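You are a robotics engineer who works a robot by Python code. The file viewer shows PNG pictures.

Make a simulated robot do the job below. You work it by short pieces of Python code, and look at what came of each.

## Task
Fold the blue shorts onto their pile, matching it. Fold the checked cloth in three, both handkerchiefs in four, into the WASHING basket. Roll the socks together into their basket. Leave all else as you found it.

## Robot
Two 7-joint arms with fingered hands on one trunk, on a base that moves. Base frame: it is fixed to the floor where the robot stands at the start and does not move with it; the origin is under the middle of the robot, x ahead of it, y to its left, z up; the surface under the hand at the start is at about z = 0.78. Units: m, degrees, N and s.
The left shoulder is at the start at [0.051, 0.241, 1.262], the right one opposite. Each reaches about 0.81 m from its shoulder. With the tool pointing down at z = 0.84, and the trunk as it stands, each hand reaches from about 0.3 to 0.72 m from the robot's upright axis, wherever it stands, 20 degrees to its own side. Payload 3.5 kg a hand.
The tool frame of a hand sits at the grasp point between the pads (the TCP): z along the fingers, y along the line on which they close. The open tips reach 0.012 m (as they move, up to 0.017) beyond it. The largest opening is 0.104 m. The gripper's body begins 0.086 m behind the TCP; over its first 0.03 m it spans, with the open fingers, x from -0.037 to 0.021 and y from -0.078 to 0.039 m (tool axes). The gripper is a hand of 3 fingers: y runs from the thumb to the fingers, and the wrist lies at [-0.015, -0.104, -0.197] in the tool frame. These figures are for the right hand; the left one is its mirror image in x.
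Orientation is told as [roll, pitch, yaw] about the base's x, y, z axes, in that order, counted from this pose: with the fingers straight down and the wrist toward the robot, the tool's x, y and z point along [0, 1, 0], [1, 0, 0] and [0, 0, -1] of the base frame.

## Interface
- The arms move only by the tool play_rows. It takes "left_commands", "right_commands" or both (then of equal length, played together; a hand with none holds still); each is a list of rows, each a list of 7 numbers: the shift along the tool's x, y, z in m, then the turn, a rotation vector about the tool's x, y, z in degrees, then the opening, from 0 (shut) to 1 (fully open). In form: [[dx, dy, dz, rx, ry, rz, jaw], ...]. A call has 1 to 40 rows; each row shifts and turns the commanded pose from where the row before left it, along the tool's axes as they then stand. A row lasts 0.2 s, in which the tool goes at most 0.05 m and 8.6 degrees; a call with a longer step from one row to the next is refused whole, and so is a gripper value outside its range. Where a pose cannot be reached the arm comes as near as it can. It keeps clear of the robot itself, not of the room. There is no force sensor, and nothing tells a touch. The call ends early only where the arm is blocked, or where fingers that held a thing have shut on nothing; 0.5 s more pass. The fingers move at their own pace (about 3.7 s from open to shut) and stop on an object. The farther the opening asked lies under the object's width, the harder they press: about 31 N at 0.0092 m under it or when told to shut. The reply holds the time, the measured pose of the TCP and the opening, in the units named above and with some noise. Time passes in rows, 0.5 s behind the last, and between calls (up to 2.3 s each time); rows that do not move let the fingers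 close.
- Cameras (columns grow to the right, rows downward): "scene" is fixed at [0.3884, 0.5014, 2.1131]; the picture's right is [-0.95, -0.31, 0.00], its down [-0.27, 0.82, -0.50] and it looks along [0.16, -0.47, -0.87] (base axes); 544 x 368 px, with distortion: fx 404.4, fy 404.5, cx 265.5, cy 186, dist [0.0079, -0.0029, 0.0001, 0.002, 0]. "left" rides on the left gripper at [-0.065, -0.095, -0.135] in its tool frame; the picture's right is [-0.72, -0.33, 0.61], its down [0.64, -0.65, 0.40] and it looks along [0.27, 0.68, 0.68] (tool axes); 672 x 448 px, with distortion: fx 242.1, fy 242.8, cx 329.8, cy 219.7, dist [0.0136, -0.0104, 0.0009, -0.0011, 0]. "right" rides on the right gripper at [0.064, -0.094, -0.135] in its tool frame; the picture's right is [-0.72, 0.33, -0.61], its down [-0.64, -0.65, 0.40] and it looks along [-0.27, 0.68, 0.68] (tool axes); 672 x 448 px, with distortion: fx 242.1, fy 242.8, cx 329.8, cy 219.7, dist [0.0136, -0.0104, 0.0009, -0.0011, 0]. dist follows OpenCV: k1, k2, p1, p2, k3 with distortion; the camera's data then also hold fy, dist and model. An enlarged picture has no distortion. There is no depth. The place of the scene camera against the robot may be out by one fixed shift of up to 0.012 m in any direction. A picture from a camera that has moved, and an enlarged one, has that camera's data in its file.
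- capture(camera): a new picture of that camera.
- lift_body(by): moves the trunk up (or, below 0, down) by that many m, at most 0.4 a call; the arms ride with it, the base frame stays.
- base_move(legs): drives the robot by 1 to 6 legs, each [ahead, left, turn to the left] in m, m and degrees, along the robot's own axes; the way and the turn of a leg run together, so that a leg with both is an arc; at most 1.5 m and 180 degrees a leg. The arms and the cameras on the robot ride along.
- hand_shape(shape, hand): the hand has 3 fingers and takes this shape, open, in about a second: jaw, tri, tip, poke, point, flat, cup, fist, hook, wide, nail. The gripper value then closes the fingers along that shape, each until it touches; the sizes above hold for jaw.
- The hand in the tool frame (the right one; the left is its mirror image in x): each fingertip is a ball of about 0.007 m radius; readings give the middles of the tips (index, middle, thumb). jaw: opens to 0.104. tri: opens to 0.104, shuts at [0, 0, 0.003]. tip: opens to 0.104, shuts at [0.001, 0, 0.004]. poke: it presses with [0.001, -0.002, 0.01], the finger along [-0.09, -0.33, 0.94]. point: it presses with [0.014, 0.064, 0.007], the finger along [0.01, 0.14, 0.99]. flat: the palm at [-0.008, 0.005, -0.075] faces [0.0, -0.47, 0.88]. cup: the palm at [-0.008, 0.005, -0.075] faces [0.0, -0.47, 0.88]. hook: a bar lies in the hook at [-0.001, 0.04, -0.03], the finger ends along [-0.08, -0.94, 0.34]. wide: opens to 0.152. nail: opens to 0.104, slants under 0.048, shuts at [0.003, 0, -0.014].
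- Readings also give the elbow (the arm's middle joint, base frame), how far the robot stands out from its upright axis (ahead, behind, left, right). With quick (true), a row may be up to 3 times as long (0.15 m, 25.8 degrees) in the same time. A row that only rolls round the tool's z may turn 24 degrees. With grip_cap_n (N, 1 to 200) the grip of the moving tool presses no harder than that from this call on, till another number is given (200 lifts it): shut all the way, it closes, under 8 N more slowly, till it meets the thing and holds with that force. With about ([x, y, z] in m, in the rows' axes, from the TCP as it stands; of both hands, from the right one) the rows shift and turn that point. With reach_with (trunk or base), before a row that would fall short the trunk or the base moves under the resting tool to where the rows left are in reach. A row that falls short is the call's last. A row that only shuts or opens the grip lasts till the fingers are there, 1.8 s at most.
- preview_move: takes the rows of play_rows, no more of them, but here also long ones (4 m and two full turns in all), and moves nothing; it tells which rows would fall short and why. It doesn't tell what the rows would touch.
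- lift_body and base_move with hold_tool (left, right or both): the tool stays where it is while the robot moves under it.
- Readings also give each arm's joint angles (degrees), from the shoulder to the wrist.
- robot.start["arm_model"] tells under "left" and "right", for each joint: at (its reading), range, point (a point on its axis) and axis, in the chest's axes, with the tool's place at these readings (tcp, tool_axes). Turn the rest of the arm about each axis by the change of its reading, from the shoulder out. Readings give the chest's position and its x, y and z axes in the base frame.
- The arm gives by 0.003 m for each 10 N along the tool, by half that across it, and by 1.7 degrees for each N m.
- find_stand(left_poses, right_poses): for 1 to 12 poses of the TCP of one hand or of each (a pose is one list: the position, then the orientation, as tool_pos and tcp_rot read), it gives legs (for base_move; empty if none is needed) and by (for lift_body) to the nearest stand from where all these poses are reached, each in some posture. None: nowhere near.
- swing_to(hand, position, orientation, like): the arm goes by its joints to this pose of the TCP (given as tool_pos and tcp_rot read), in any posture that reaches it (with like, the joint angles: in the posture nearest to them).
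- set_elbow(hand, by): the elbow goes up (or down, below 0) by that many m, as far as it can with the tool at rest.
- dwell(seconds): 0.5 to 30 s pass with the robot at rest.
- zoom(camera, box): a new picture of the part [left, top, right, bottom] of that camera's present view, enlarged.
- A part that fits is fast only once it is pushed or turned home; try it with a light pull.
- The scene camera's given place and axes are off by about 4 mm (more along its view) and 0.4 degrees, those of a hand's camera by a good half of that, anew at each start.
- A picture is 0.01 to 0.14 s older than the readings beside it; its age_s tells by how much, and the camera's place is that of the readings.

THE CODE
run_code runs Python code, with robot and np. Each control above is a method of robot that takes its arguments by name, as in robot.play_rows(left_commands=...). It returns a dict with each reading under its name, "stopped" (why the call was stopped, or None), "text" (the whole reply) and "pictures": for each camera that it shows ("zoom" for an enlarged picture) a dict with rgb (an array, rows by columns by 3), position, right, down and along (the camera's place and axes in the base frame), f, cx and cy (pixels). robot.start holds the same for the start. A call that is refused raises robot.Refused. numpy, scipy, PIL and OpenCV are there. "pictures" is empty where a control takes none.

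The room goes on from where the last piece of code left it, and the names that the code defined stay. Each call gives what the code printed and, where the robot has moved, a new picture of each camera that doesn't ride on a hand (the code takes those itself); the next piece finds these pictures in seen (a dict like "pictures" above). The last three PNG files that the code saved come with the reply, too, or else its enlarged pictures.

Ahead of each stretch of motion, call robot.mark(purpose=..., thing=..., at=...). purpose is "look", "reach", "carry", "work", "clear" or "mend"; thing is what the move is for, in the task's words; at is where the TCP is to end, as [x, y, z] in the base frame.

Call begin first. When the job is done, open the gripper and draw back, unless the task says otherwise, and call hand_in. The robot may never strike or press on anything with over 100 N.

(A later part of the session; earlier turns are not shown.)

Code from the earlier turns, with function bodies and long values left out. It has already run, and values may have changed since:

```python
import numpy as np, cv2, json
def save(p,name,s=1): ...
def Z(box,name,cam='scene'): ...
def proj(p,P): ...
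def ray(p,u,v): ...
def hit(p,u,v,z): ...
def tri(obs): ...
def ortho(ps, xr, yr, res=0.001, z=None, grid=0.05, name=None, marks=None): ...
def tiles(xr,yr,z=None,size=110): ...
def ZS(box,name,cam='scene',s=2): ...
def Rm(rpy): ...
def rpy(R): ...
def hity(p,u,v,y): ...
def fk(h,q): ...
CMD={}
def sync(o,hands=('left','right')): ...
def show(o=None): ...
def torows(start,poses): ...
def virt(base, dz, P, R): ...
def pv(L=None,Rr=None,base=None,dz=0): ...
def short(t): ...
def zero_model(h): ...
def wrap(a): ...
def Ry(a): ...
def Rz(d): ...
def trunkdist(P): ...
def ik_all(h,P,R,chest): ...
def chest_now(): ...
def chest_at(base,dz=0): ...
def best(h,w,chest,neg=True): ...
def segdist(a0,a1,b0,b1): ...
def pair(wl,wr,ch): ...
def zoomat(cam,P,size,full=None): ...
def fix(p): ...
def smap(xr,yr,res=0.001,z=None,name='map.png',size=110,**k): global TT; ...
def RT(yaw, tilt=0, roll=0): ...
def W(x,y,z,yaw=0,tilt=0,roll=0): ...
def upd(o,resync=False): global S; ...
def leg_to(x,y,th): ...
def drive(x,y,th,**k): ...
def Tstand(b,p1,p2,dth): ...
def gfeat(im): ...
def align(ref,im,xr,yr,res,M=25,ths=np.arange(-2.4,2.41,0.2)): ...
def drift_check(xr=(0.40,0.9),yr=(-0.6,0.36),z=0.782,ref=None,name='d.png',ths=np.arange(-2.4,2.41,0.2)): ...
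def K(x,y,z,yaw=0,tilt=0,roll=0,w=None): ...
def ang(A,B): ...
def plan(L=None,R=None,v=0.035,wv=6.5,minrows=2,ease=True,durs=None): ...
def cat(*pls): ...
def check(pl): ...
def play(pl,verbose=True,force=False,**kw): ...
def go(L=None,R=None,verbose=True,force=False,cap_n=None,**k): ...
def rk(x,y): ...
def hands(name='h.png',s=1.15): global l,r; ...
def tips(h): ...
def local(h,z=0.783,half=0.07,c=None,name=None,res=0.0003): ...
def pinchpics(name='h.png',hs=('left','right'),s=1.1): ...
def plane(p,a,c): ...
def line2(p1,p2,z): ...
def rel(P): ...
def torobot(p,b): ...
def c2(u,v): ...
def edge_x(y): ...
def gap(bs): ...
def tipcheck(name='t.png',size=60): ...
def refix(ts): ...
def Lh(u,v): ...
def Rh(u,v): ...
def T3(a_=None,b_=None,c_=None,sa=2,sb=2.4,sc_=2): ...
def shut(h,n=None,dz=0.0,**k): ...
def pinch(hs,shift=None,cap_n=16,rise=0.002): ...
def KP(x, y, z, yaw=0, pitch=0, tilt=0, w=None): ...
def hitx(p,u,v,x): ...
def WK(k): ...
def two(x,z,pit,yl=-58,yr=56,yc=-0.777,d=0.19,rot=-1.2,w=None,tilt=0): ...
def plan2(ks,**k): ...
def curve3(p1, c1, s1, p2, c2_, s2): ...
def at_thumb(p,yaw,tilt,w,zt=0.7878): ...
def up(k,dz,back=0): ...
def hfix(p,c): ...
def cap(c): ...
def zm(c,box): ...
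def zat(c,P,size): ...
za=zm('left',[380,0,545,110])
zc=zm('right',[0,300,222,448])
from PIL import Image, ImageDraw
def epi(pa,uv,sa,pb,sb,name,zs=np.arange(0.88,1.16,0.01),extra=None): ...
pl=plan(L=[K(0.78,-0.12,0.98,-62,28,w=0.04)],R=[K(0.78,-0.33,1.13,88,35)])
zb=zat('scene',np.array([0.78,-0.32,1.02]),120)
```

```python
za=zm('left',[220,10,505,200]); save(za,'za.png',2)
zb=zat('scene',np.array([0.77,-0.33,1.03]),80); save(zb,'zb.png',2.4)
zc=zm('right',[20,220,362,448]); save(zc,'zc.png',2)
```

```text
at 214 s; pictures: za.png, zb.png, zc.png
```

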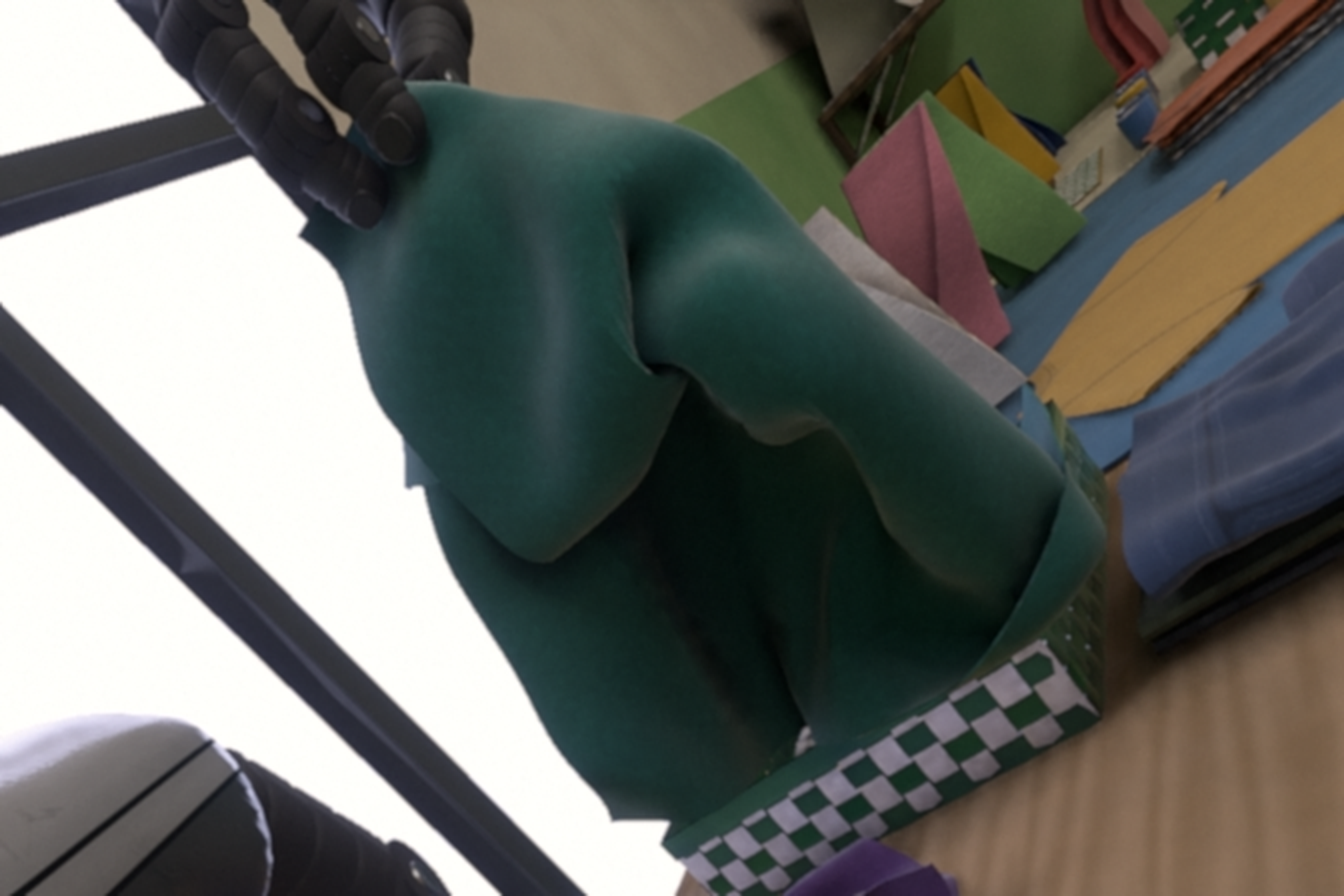

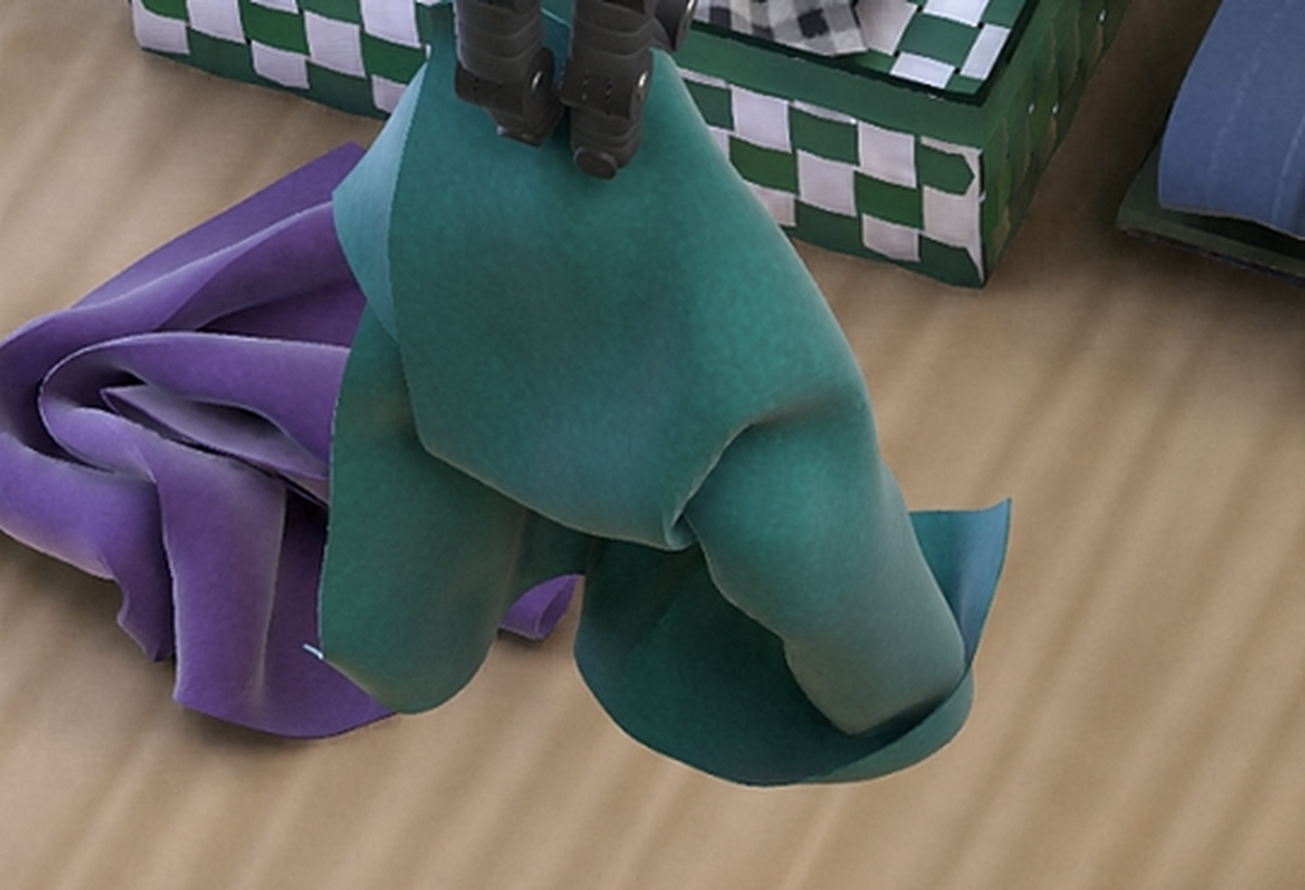

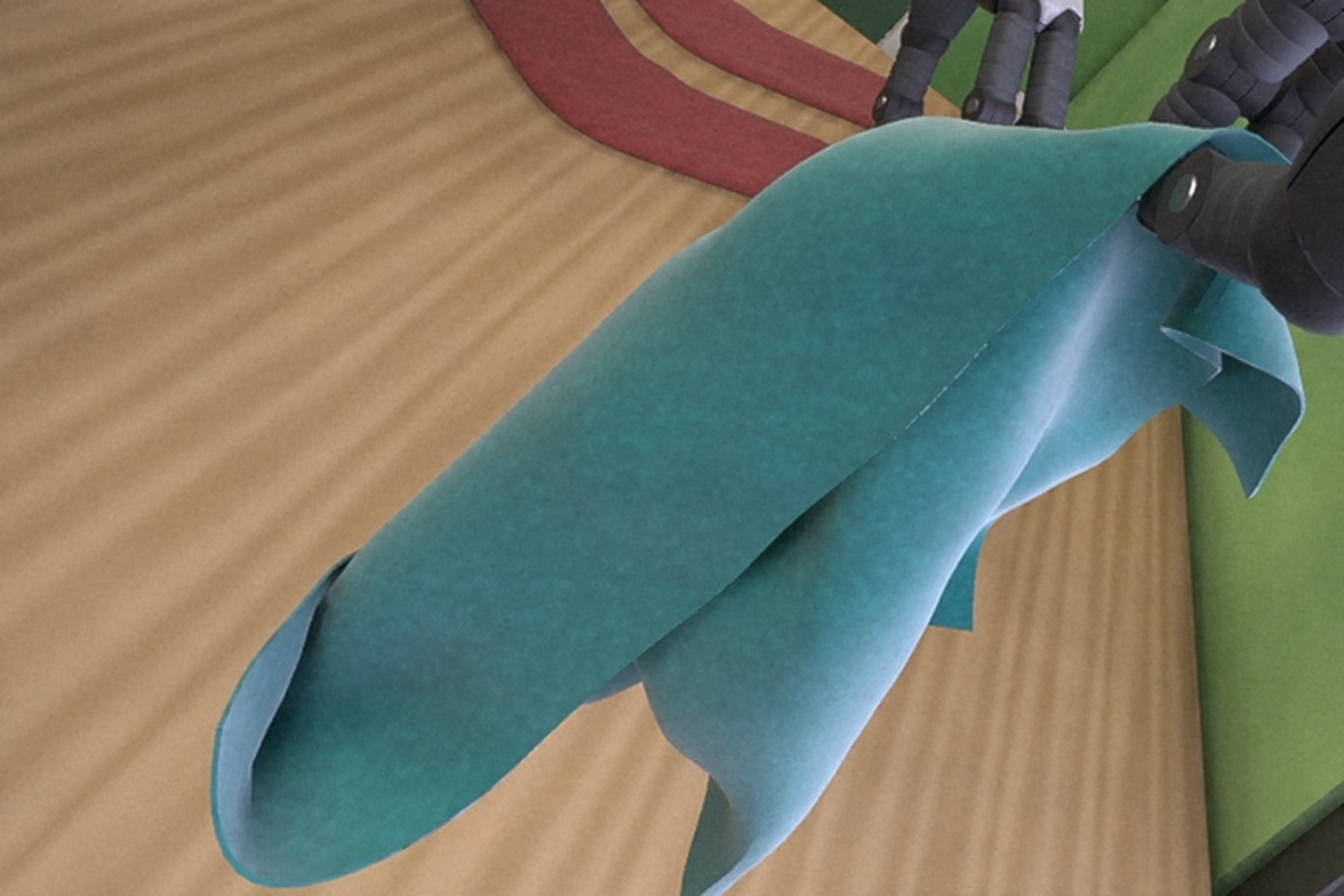

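```python
print('T3',T3((1027,385),(1010,499),None)); print(T3((1027,385),(1010,499),(215,735))); print(T3(None,(1010,499),(215,735)))
print('T4',T3((610,820),(305,647),(972,630)))
print('T1',T3((407,487),(333,195),(1250,497)))
epi(zb,[(1010,499),(915,512),(1000,570),(970,660),(940,750),(770,785),(577,655)],2.4,zc,2,'e.png')
epi(zb,[(1010,499),(915,512),(1000,570),(970,660),(305,647),(330,480),(400,714),(490,640)],2.4,za,2,'e2.png')
```

```text
T3 (array([ 0.7109, -0.3763,  0.9851]), array([0.7, 0.7]))
(array([ 0.711 , -0.3753,  0.9857]), array([1. , 0.5, 0.7]))
(array([ 0.7113, -0.3753,  0.9864]), array([0.2, 0.2]))
T4 (array([ 0.845 , -0.2947,  0.9761]), array([0.5, 0.6, 1.1]))
T1 (array([ 0.8414, -0.3311,  1.0825]), array([1. , 0.4, 1.3]))
at 214 s; pictures: e.png, e2.png
```

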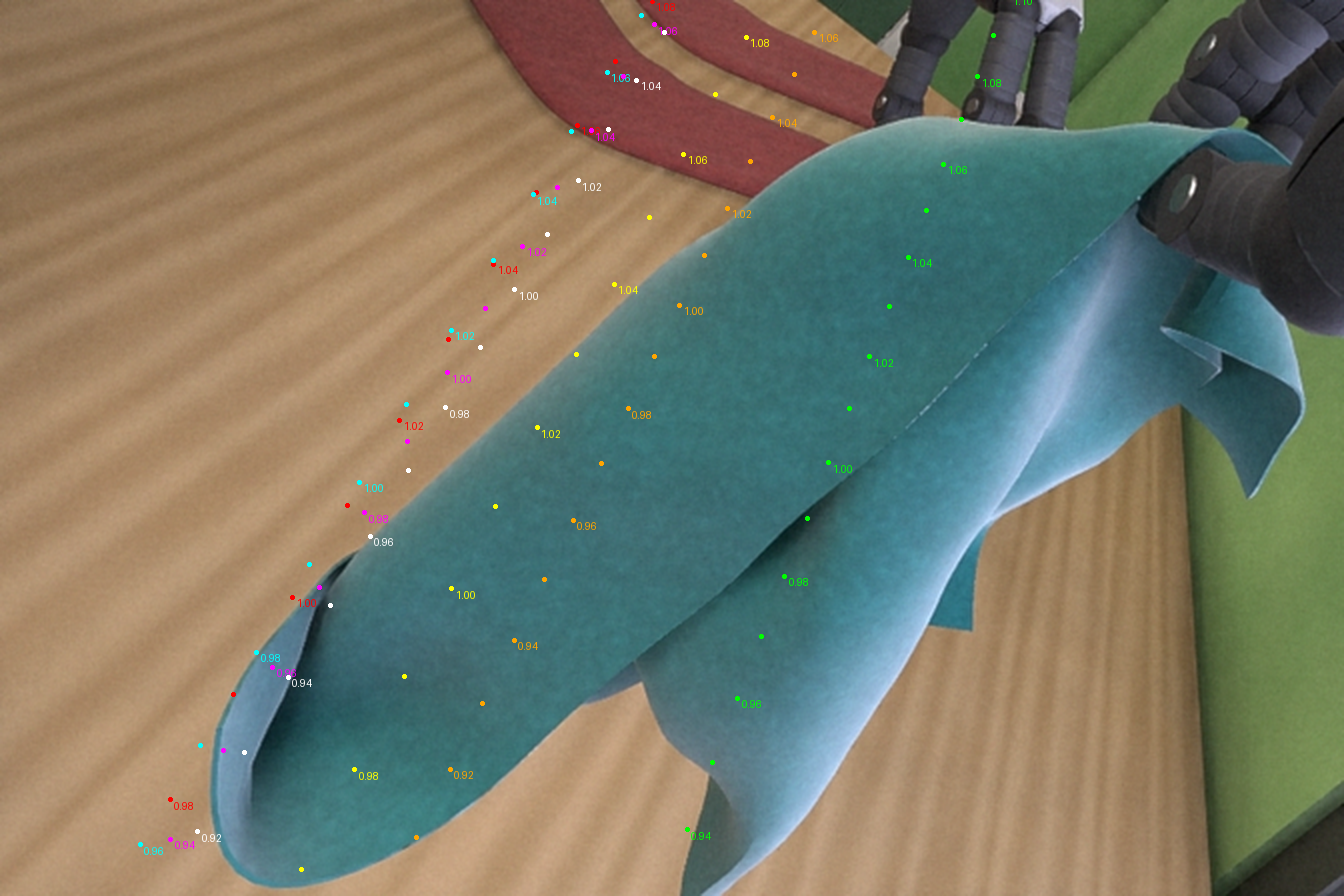

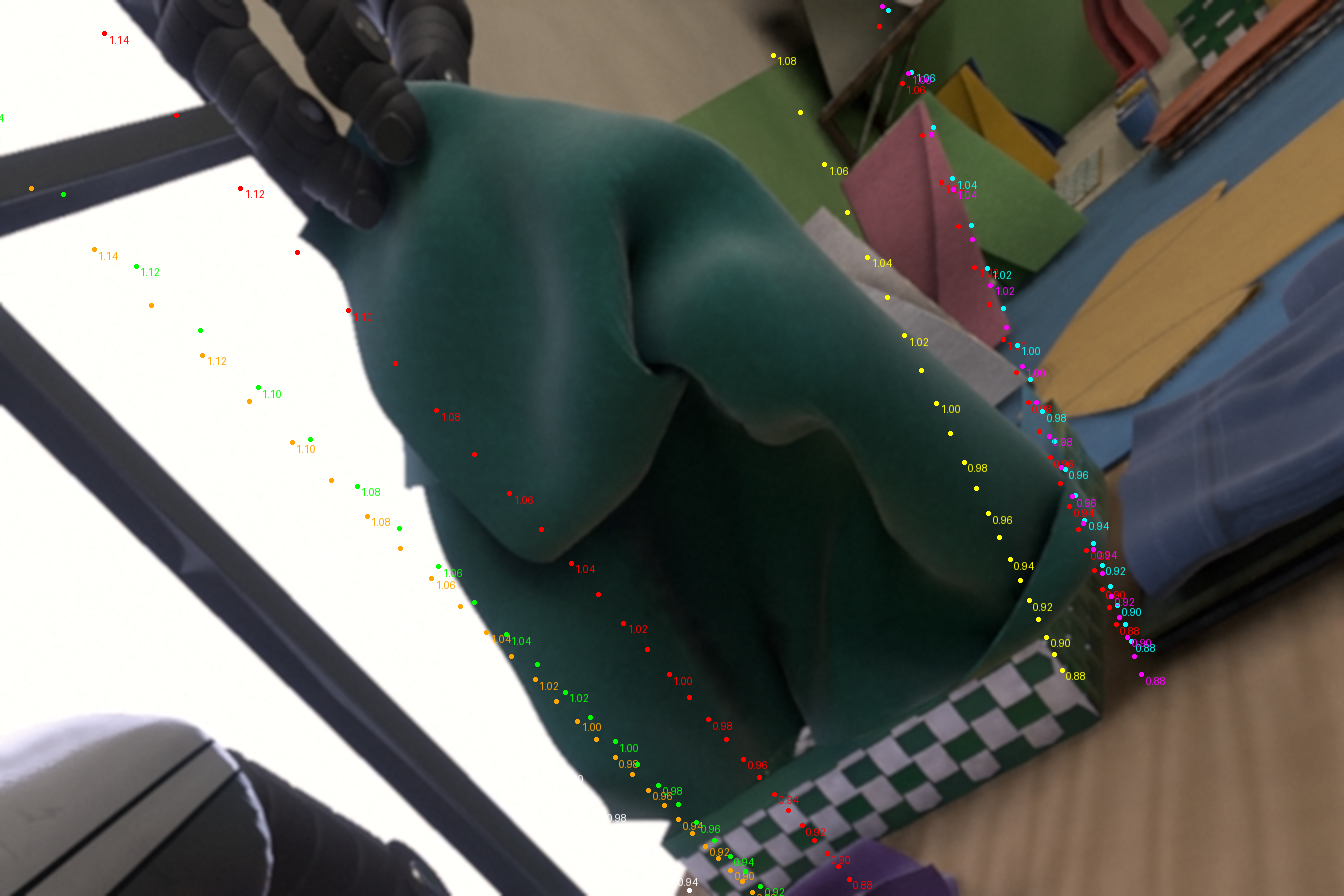

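```python
eA=curve3(zb,[(1010,499),(985,508),(950,512),(912,512)],2.4,zc,[(215,735),(211,790),(222,850),(260,885),(320,880),(420,838),(585,705)],2)
print(eA)
eB=curve3(zb,[(1010,499),(1005,540),(995,590),(968,660),(945,705)],2.4,zc,[(215,735),(235,690),(270,635),(330,570),(358,550)],2)
print(eB)
eB2=curve3(zb,[(1010,499),(1005,540),(995,590),(968,660),(945,705),(900,745),(800,782)],2.4,za,[(1027,385),(1050,420),(1066,465),(1050,530),(1020,600),(975,665),(940,700)],2)
print(eB2)
```

```text
[[ 0.7113 -0.3753  0.9862  0.3082]
 [ 0.7179 -0.3778  0.9776  0.011 ]
 [ 0.7269 -0.3797  0.9705  0.0188]
 [ 0.7354 -0.3783  0.9688  0.0251]]
[[ 0.7083 -0.3681  0.9955  0.0003]
 [ 0.7095 -0.3673  0.9821  0.0862]
 [ 0.7102 -0.3624  0.9704  0.0011]
 [ 0.7087 -0.3403  0.973   0.001 ]
 [ 0.7104 -0.3319  0.9665  0.6808]]
[[ 0.7218 -0.4042  0.9489  0.056 ]
 [ 0.7086 -0.365   0.9851  0.0141]
 [ 0.7069 -0.3536  0.982   0.0141]
 [ 0.7023 -0.3238  0.9954  0.0047]
 [ 0.7106 -0.3305  0.9683  0.0158]
 [ 0.7179 -0.3212  0.9625  0.0303]
 [ 0.7382 -0.3122  0.952   0.0017]]
at 214 s; pictures: none, as the robot has not moved
```

```python
print(curve3(zb,[(305,647),(322,640),(324,570),(333,470),(345,380),(368,305)],2.4,za,[(610,820),(605,800),(560,760),(500,650),(450,560),(430,490)],2))
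print(curve3(zb,[(305,647),(322,640),(324,570),(333,470),(345,380)],2.4,zc,[(972,630),(977,560),(990,525)],2))
print(curve3(zb,[(305,647),(325,662),(360,690),(400,714),(450,700),(490,640)],2.4,za,[(610,820),(668,820),(720,810),(760,790),(800,720)],2))
print(curve3(zb,[(305,647),(325,662),(360,690)],2.4,zc,[(972,630),(928,626)],2))
print(np.round(RT(0,0,40),2))
k=K(0.7,-0.2,1,-30,0,40); print(k)
```

```text
[[ 0.8452 -0.2947  0.9766  0.0016]
 [ 0.8301 -0.2763  1.0071  0.0031]
 [ 0.832  -0.2853  1.019   0.0264]
 [ 0.8315 -0.295   1.0405  0.0357]
 [ 0.8294 -0.3023  1.0617  0.0432]
 [ 0.8267 -0.3118  1.0753  0.0003]]
[[ 0.8448 -0.2949  0.9759  0.6378]
 [ 0.841  -0.2952  0.9801  0.0023]
 [ 0.8404 -0.3054  0.9886  3.8182]
 [ 0.8367 -0.3177  1.0042  9.2379]
 [ 0.8329 -0.3289  1.0183 13.7235]]
[[ 0.8456 -0.2953  0.9756  0.0534]
 [ 0.8411 -0.2951  0.9726  0.0438]
 [ 0.8327 -0.2936  0.968   0.0479]
 [ 0.8237 -0.293   0.964   0.0527]
 [ 0.818  -0.3062  0.9553  0.0109]
 [ 0.8187 -0.3305  0.947   0.099 ]]
[[ 0.8448 -0.2949  0.9759  0.6378]
 [ 0.8408 -0.2946  0.9733  0.0125]
 [ 0.8337 -0.2937  0.9684  0.943 ]]
[[ 0.    1.    0.  ]
 [ 0.77  0.    0.64]
 [ 0.64  0.   -0.77]]
(array([ 0.7, -0.2,  1. ]), array([[ 0.383 ,  0.866 ,  0.3214],
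       [ 0.6634, -0.5   ,  0.5567],
       [ 0.6428,  0.    , -0.766 ]]), None)
at 214 s; pictures: none, as the robot has not moved
```

```python
ch=chest_now()
def rotz(a): a=np.radians(a); return np.array([[np.cos(a),-np.sin(a),0],[np.sin(a),np.cos(a),0],[0,0,1]])
rel=np.array([0.825,-0.295,0.986])-np.array([0.7805,-0.33,1.1302])
for PR in [(0.70,-0.30,1.13),(0.64,-0.28,1.13),(0.64,-0.36,1.13)]:
  for ry in (88,105,120):
    PL=np.array(PR)+rotz(ry-88)@rel
    mr=best('right',WK(K(*PR,ry,35)),ch)[0]
    ml=[round(best('left',WK(K(*PL,-65+ry-88,t,ro)),ch)[0],1) for t,ro in ((0,-45),(0,-60),(0,-75))]
    print(PR,ry,round(mr,1),ml)
```

```text
(0.7, -0.3, 1.13) 88 48.2 [np.float64(30.3), np.float64(21.5), np.float64(11.1)]
(0.7, -0.3, 1.13) 105 37.2 [np.float64(43.0), np.float64(37.9), np.float64(31.9)]
(0.7, -0.3, 1.13) 120 27.4 [np.float64(41.3), np.float64(47.6), np.float64(45.6)]
(0.64, -0.28, 1.13) 88 35.9 [np.float64(34.8), np.float64(27.2), np.float64(21.3)]
(0.64, -0.28, 1.13) 105 40.9 [np.float64(41.9), np.float64(39.1), np.float64(34.6)]
(0.64, -0.28, 1.13) 120 31.5 [np.float64(27.0), np.float64(33.0), np.float64(38.6)]
(0.64, -0.36, 1.13) 88 31.2 [np.float64(39.8), np.float64(33.1), np.float64(27.8)]
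(0.64, -0.36, 1.13) 105 42.2 [np.float64(40.3), np.float64(46.7), np.float64(42.5)]
(0.64, -0.36, 1.13) 120 30.8 [np.float64(24.7), np.float64(29.5), np.float64(34.4)]
at 214 s; pictures: none, as the robot has not moved
```

```python
PR=np.array([0.70,-0.30,1.13]); ry=105
PL=PR+rotz(ry-88)@rel; Rl=RT(-65+ry-88,0,-55)
pre=PL-0.065*Rl[:,2]
robot.mark(purpose='reach',thing='teal handkerchief: second corner',at=PL.tolist())
pl=plan(L=[(pre,Rl,0.042)],R=[K(*PR,ry,35)])
print(check(pl),pre,PL)
play(pl)
hands()
T4p=PR+rotz(ry-88)@(np.array([0.845,-0.295,0.976])-np.array([0.7805,-0.33,1.1302])); print(T4p)
zb=zat('scene',T4p+[-0.01,0.0,0.03],70); save(zb,'zb.png',2.4)
za=zat('left',T4p+[-0.01,0.0,0.01],240); save(za,'za.png',2)
```

```text
(11, 'every row is in reach') [ 0.7719 -0.2179  1.0231] [ 0.7323 -0.2535  0.9858]
t 217.1 base [0.2128, -0.3636, -1.2] chest [0.2854, -0.3644, 1.1235]
left [0.7725, -0.2184, 1.023] [-55.1, 0.1, -47.8] w 0.0104 err [ 0.6 -0.5 -0.1] q [96.5, 41.1, -78.6, 61.7, 143.6, -78.3, -10.6] el [0.56, 0.047, 1.103]
right [0.7004, -0.3005, 1.1304] [0.0, -35.0, 105.2] w 0.0064 err [ 0.4 -0.5  0.4] q [93.8, 14.0, -52.8, 75.1, 124.9, -71.0, -46.4] el [0.596, -0.663, 1.096]
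[ 0.7514 -0.2477  0.9758]
at 218 s; pictures: scene, h.png, zb.png, za.png
```

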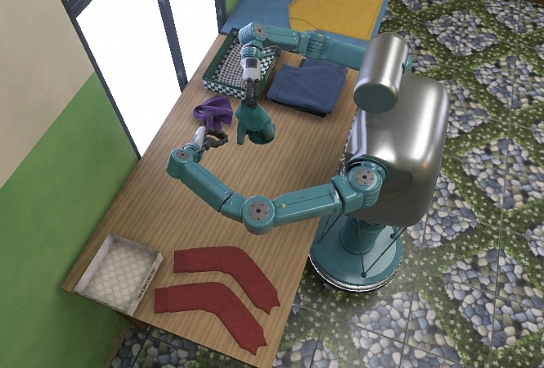

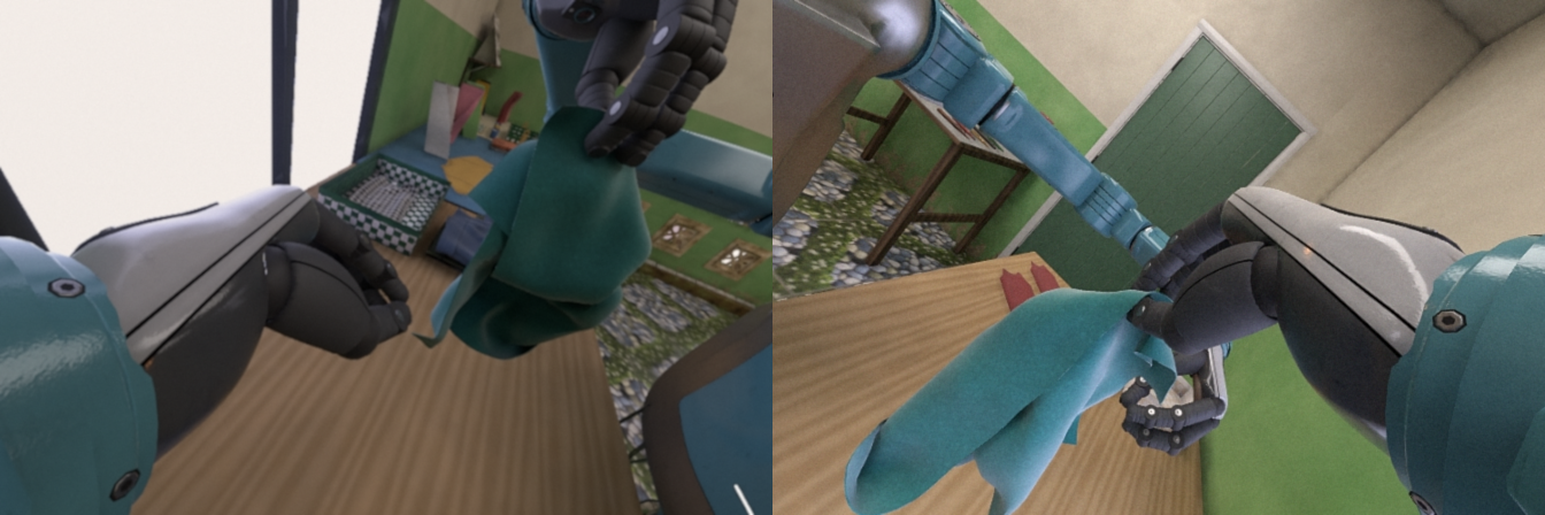

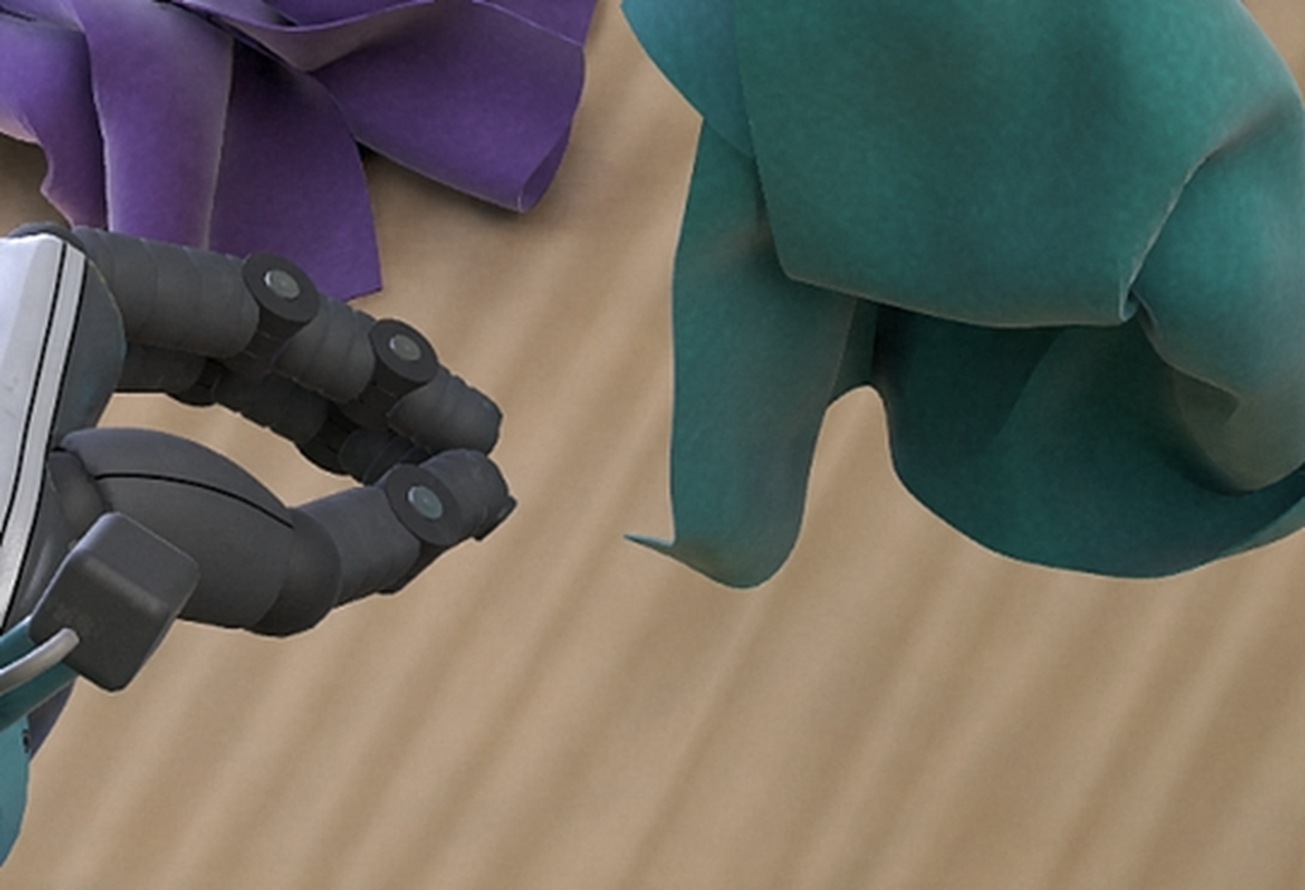

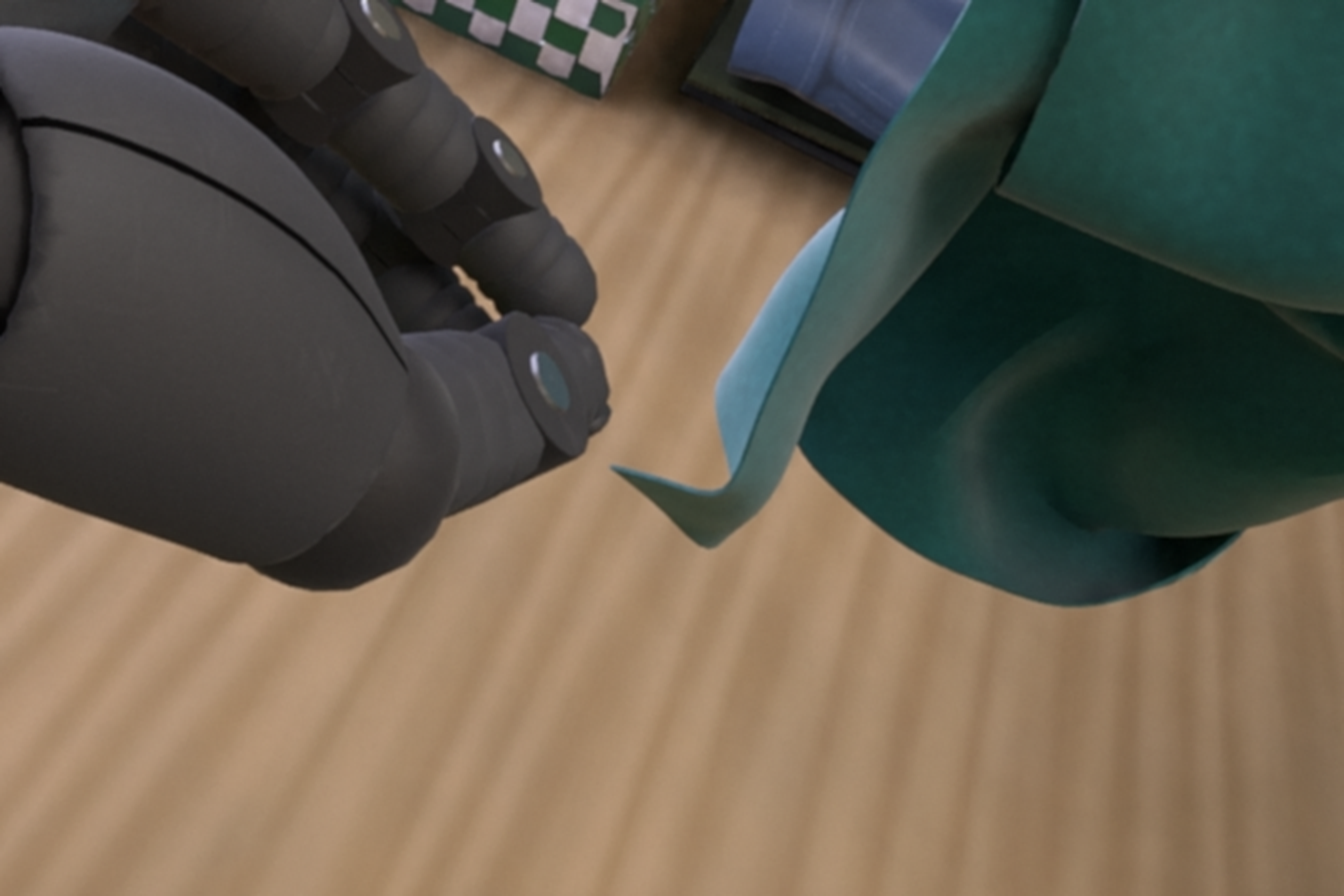

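```python
zc=zat('right',T4p,120)
print('tip',T3((612,466),(625,537),None))
eC=curve3(zb,[(625,537),(650,538),(673,535),(671,480),(673,400),(672,300),(685,220),(703,120)],2.4,za,[(612,466),(670,480),(715,492),(735,475),(770,380),(820,280),(860,170),(920,70),(968,0)],2)
eD=curve3(zb,[(625,537),(660,550),(700,572),(745,587),(785,565),(810,500)],2.4,za,[(612,466),(660,505),(708,547),(745,520),(780,480),(800,440)],2)
P,R_,_=CMD['left']
print(eC);print(eD)
print((eC[:,:3]-PL)@Rl);print((eD[:,:3]-PL)@Rl)
```

```text
tip (array([ 0.7528, -0.2492,  0.9737]), array([0.6, 0.6]))
[[ 0.7404 -0.2241  1.0128  0.0319]
 [ 0.7388 -0.231   1.0043  0.0415]
 [ 0.7374 -0.2378  0.9969  0.0082]
 [ 0.7387 -0.242   1.0077  0.0083]
 [ 0.7393 -0.2476  1.0244  0.0809]
 [ 0.7413 -0.2555  1.0429  0.0323]
 [ 0.7401 -0.2614  1.059   0.0641]
 [ 0.7398 -0.2763  1.0649  3.4153]]
[[ 0.7369 -0.2171  1.0235  0.0098]
 [ 0.7348 -0.2264  1.0083  0.0145]
 [ 0.7329 -0.2381  0.9871  0.0028]
 [ 0.7335 -0.2585  0.9552  0.0006]
 [ 0.7364 -0.284   0.9274  0.0019]
 [ 0.7241 -0.2703  0.9715  0.026 ]]
[[-0.0074 -0.0165 -0.0365]
 [-0.0038 -0.0124 -0.0269]
 [-0.0009 -0.0083 -0.0181]
 [-0.0108 -0.0043 -0.0228]
 [-0.0264  0.0003 -0.0296]
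 [-0.0437  0.0075 -0.0371]
 [-0.0597  0.0111 -0.0424]
 [-0.0704  0.0219 -0.0374]]
[[-0.015  -0.024  -0.0444]
 [-0.007  -0.0185 -0.0293]
 [ 0.0051 -0.0111 -0.0095]
 [ 0.0237  0.0045  0.0196]
 [ 0.0379  0.0254  0.0477]
 [ 0.0018  0.007   0.0224]]
at 218 s; pictures: 628_zoom.png
```

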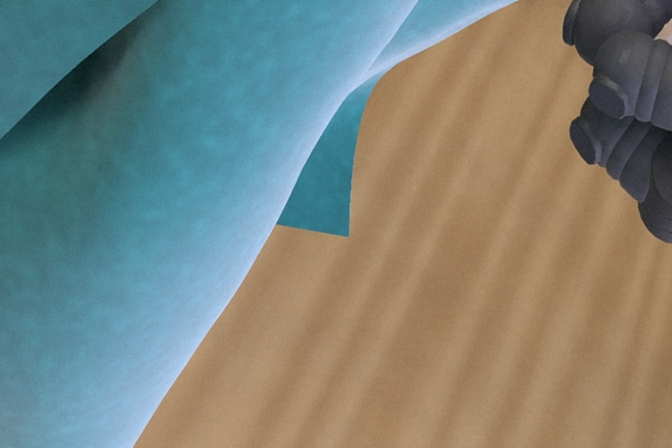

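```python
def KR(P,R,w=None):
    k=K(*P,0,0,0,w=w); return (np.array(P,float),R,k[2])
PL2=PL+0.007*Rl[:,2]+np.array([0,0,0.004])
robot.mark(purpose='reach',thing='teal handkerchief: second corner',at=PL2.tolist())
pl=plan(L=[KR(PL2-0.048*Rl[:,2],Rl,0.036),KR(PL2,Rl,0.036)],durs=[5,4])
play(pl)
zb=zat('scene',PL2+[0.0,0.0,0.01],70); save(zb,'zb.png',2)
za=zat('left',PL2,240); save(za,'za.png',1.6)
zc=zat('right',PL2,160); save(zc,'zc.png',1.6)
```

```text
t 220.3 base [0.2128, -0.3637, -1.2] chest [0.2853, -0.3644, 1.1235]
left [0.7281, -0.2571, 0.9859] [-55.0, 0.1, -47.8] w 0.0348 err [0.  0.3 0.1] q [90.7, 46.6, -78.8, 81.0, 140.5, -65.0, -6.4] el [0.54, 0.07, 1.081]
right [0.7006, -0.3006, 1.1303] [0.0, -34.9, 105.2] w 0.0064 err [ 0.6 -0.6  0.3] q [93.8, 14.0, -52.8, 75.1, 124.9, -71.0, -46.4] el [0.596, -0.663, 1.096]
at 221 s; pictures: scene, zb.png, za.png, zc.png
```

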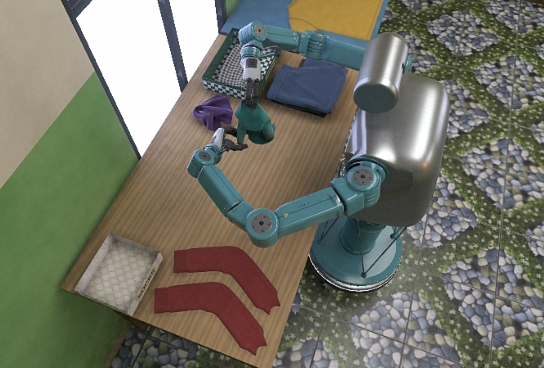

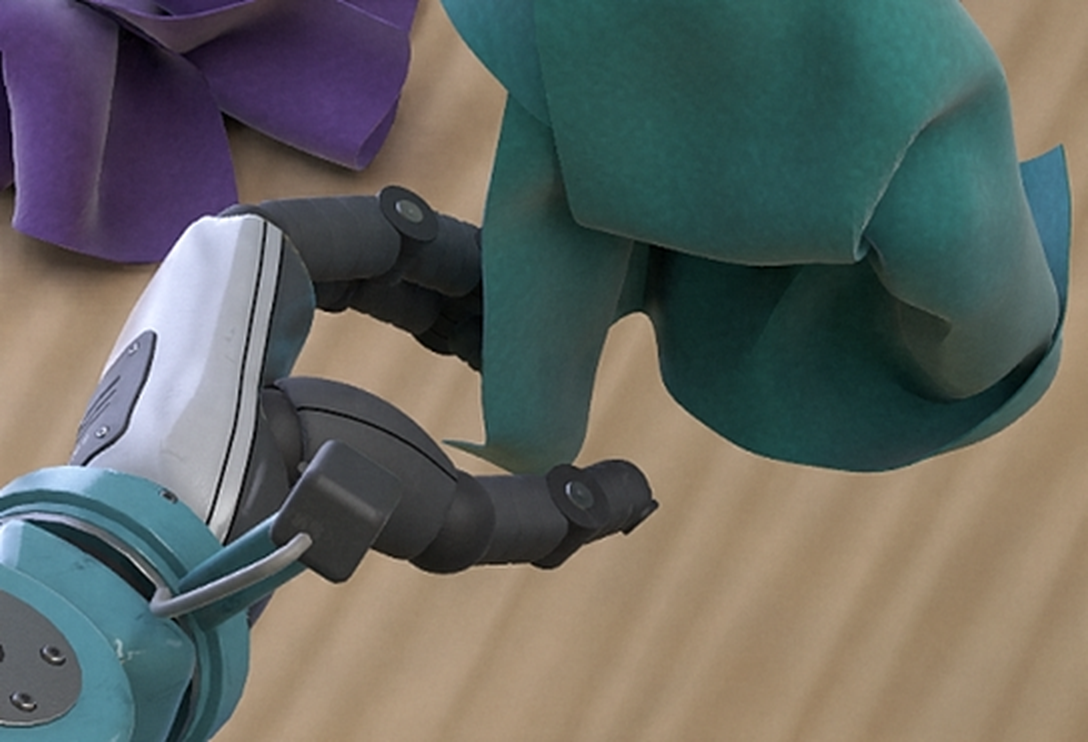

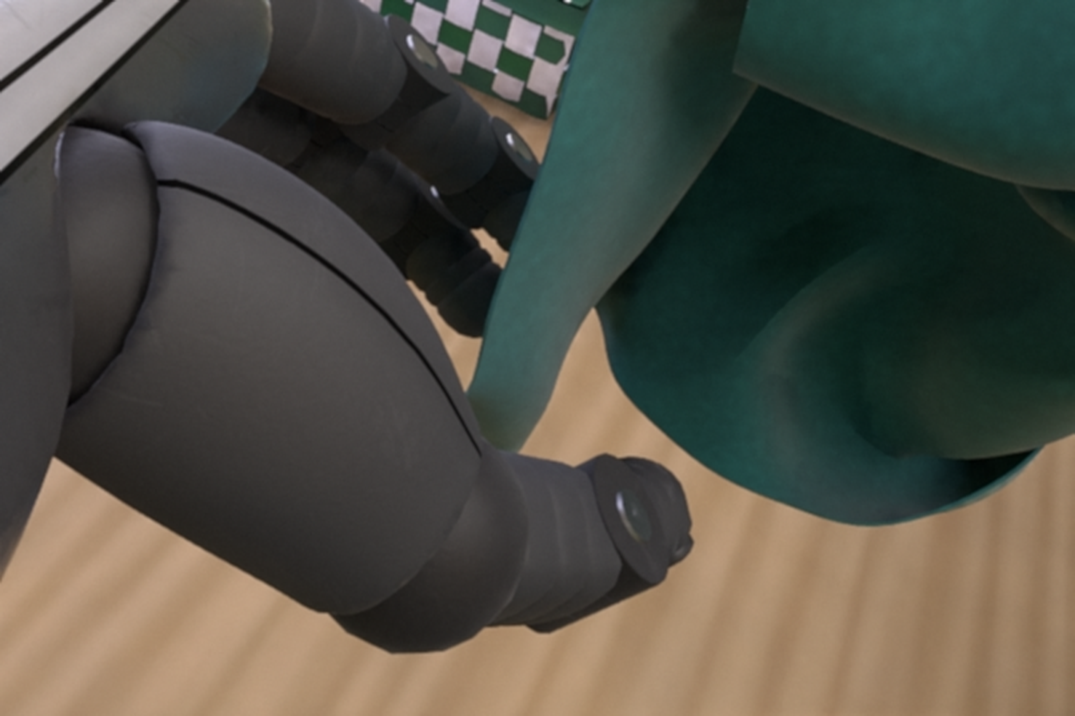

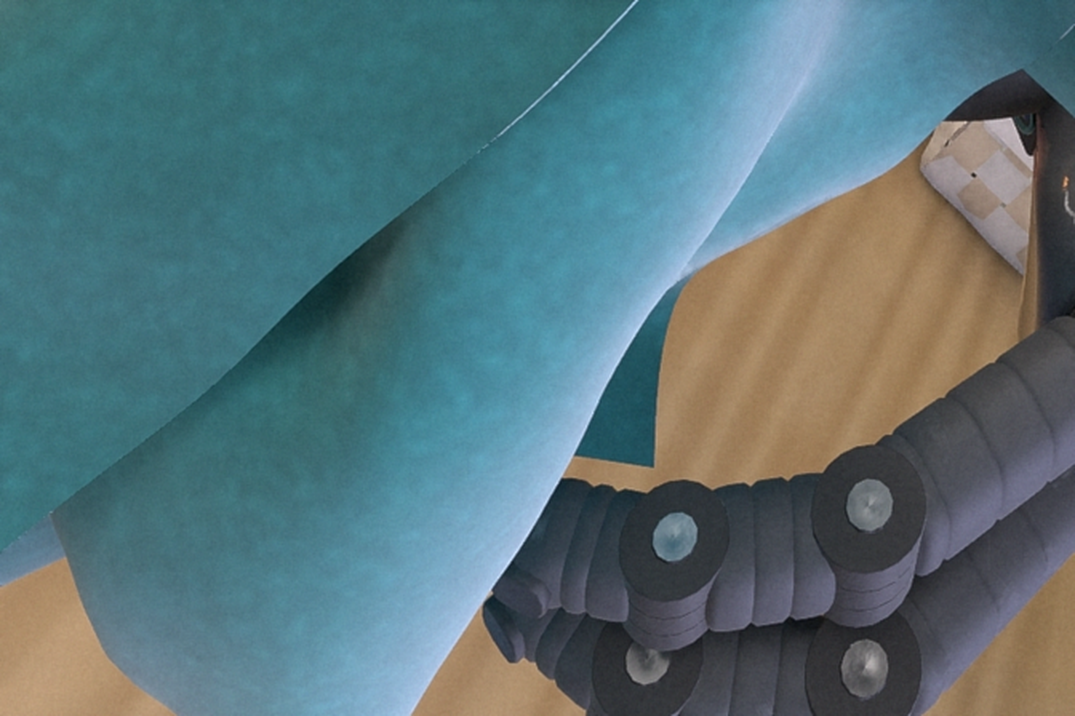

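```python
robot.mark(purpose='reach',thing='teal handkerchief: second corner',at=PL2.tolist())
shut('left',grip_cap_n=16)
print(tips('left'))
zb=zat('scene',PL2+[0.0,0.0,0.01],70); save(zb,'zb.png',2)
za=zat('left',PL2,240); save(za,'za.png',1.6)
zc=zat('right',PL2,160); save(zc,'zc.png',1.6)
```

```text
Traceback (most recent call last):
  File "code119", line 2, in <module>
    shut('left',grip_cap_n=16)
    ~~~~^^^^^^^^^^^^^^^^^^^^^^
  File "code63", line 7, in shut
    o=go(ks.get('left'),ks.get('right'),durs=[n,1],ease=False,**k)
  File "code16", line 53, in go
    return play(plan(L,R,**k),verbose,force,**({} if cap_n is None else {'grip_cap_n':cap_n}))
                ~~~~^^^^^^^^^
TypeError: plan() got an unexpected keyword argument 'grip_cap_n'
at 221 s; pictures: none, as the robot has not moved
```

```python
shut('left',cap_n=16)
print(tips('left'))
zb=zat('scene',PL2+[0.0,0.0,0.01],70); save(zb,'zb.png',2)
za=zat('left',PL2,240); save(za,'za.png',1.6)
zc=zat('right',PL2,160); save(zc,'zc.png',1.6)
```

```text
t 225.6 base [0.2128, -0.3637, -1.2] chest [0.2853, -0.3644, 1.1235]
left [0.7282, -0.2572, 0.986] [-55.0, 0.1, -47.8] w 0.0067 err [0.1 0.2 0.2] q [90.7, 46.6, -78.8, 81.0, 140.6, -65.0, -6.4] el [0.54, 0.07, 1.081]
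right [0.7006, -0.3006, 1.1303] [0.0, -34.9, 105.2] w 0.0064 err [ 0.6 -0.6  0.3] q [93.8, 14.0, -52.8, 75.1, 124.8, -71.0, -46.4] el [0.596, -0.663, 1.096]
left [[-0.0066, 0.0095, 0.0031], [0.0103, 0.0065, 0.0017], [-0.0001, -0.0038, 0.0009]]
[[ 0.7299 -0.2685  0.9896]
 [ 0.7359 -0.259   0.9766]
 [ 0.7251 -0.2549  0.9856]]
at 226 s; pictures: scene, zb.png, za.png, zc.png
```

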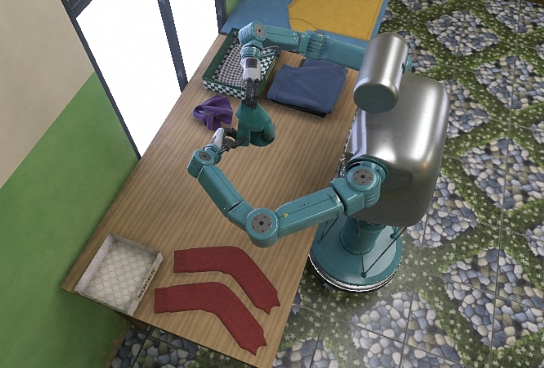

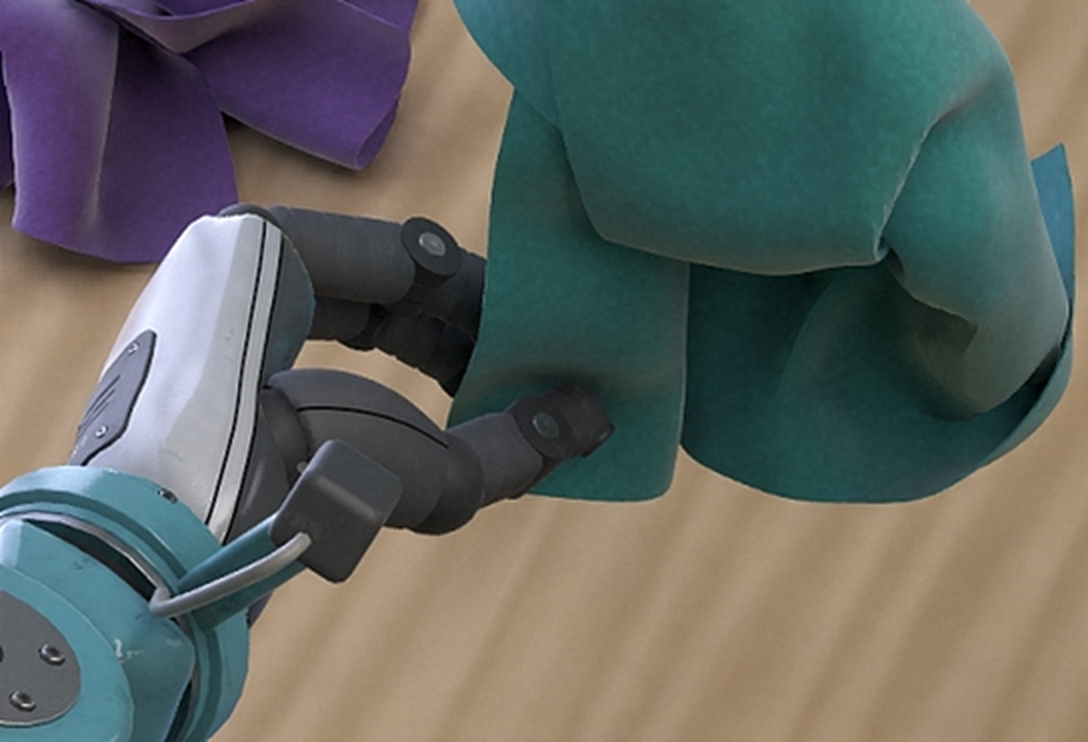

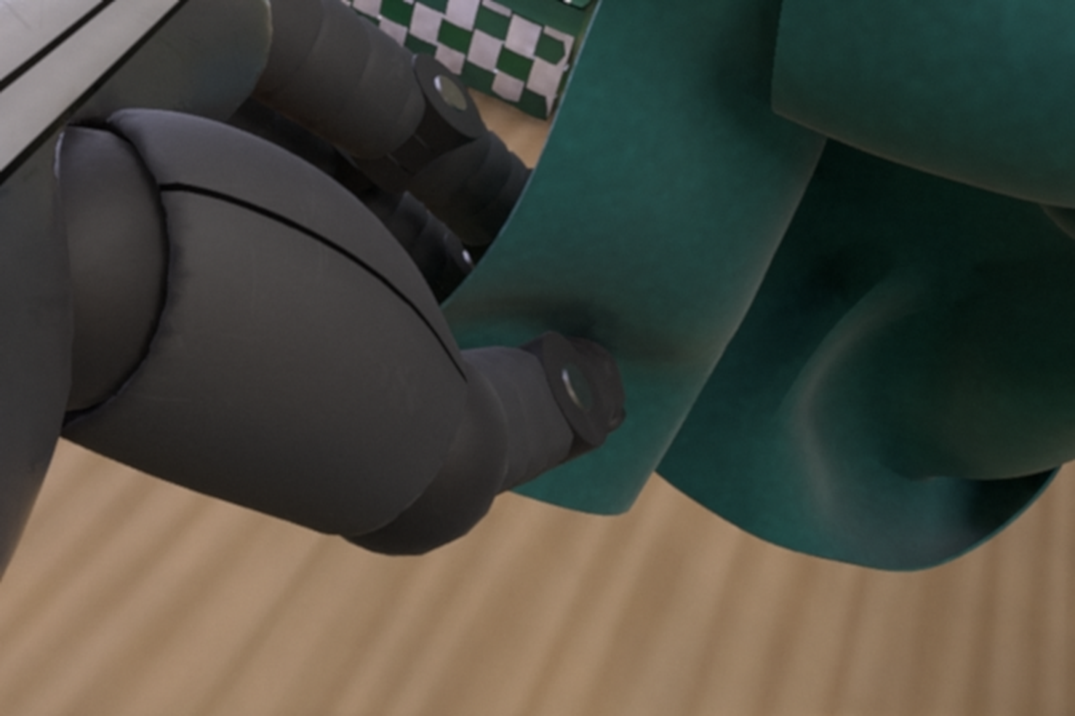

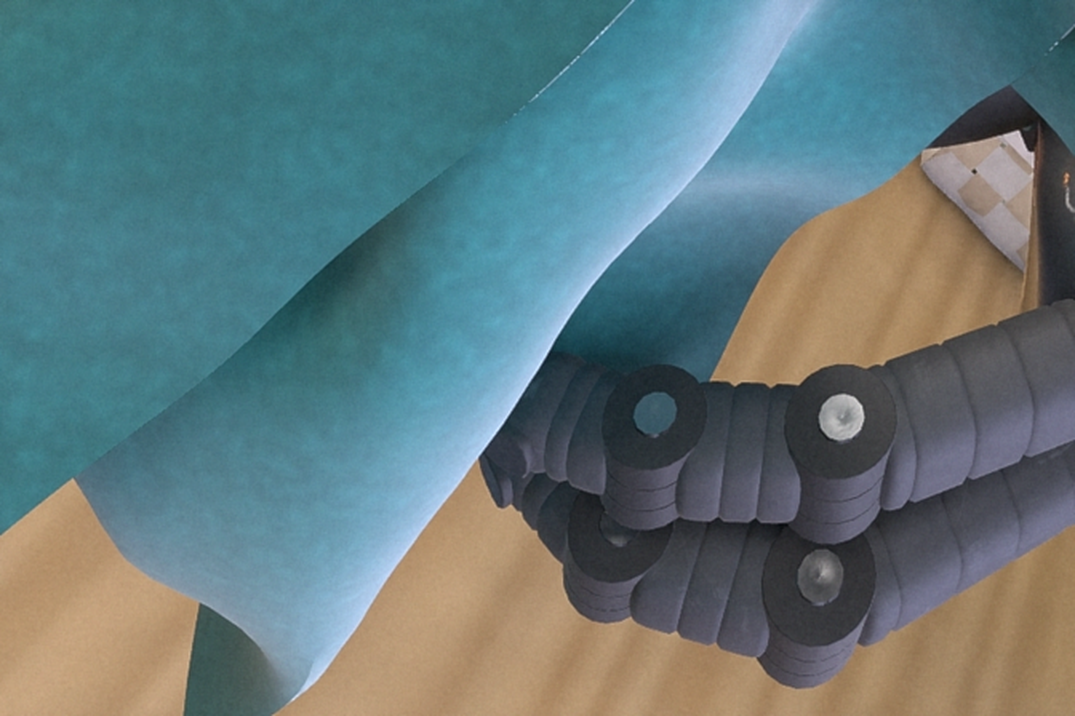

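```python
robot.mark(purpose='work',thing='teal handkerchief: hang it from one corner',at=[0.70,-0.17,1.22])
pl=plan(L=[K(0.72,-0.19,1.08,-40,0,-50),K(0.71,-0.19,1.15,-32,0,-42)],R=[K(0.70,-0.32,1.11,100,35),K(0.70,-0.33,1.09,95,35)])
play(pl)
pl=plan(L=[K(0.71,-0.19,1.155,-32,0,-42),K(0.70,-0.17,1.22,-20,0,-30)],R=[K(0.70,-0.335,1.088,95,35,w=0.03),K(0.66,-0.42,1.03,70,35,w=0.04)],durs=[5,7])
play(pl)
hands()
zb=zat('scene',np.array([0.70,-0.18,1.05]),150); save(zb,'zb.png',2.2)
```

```text
t 228.2 base [0.2128, -0.3636, -1.2] chest [0.2853, -0.3644, 1.1236]
left [0.7101, -0.1911, 1.1498] [-41.9, 0.2, -31.9] w 0.0058 err [ 0.1 -1.1 -0.2] q [116.2, 60.4, -77.7, 94.7, 129.5, -69.1, 22.2] el [0.482, 0.12, 1.169]
right [0.7, -0.3302, 1.0907] [0.0, -35.1, 95.5] w 0.0061 err [ 0.  -0.2  0.7] q [87.4, 25.3, -54.9, 91.1, 119.6, -59.4, -39.7] el [0.575, -0.719, 1.066]
t 231.9 base [0.2128, -0.3637, -1.2] chest [0.2853, -0.3645, 1.1235]
left [0.6998, -0.1707, 1.2199] [-29.9, 0.0, -20.0] w 0.0058 err [-0.2 -0.7 -0.1] q [130.9, 58.5, -76.7, 95.6, 116.9, -79.3, 38.7] el [0.471, 0.115, 1.214]
right [0.6603, -0.4208, 1.0307] [0.1, -35.0, 70.1] w 0.0386 err [ 0.3 -0.8  0.7] q [78.5, 56.4, -60.0, 127.6, 93.1, -34.0, -7.0] el [0.472, -0.847, 1.059]
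at 233 s; pictures: scene, h.png, zb.png
```

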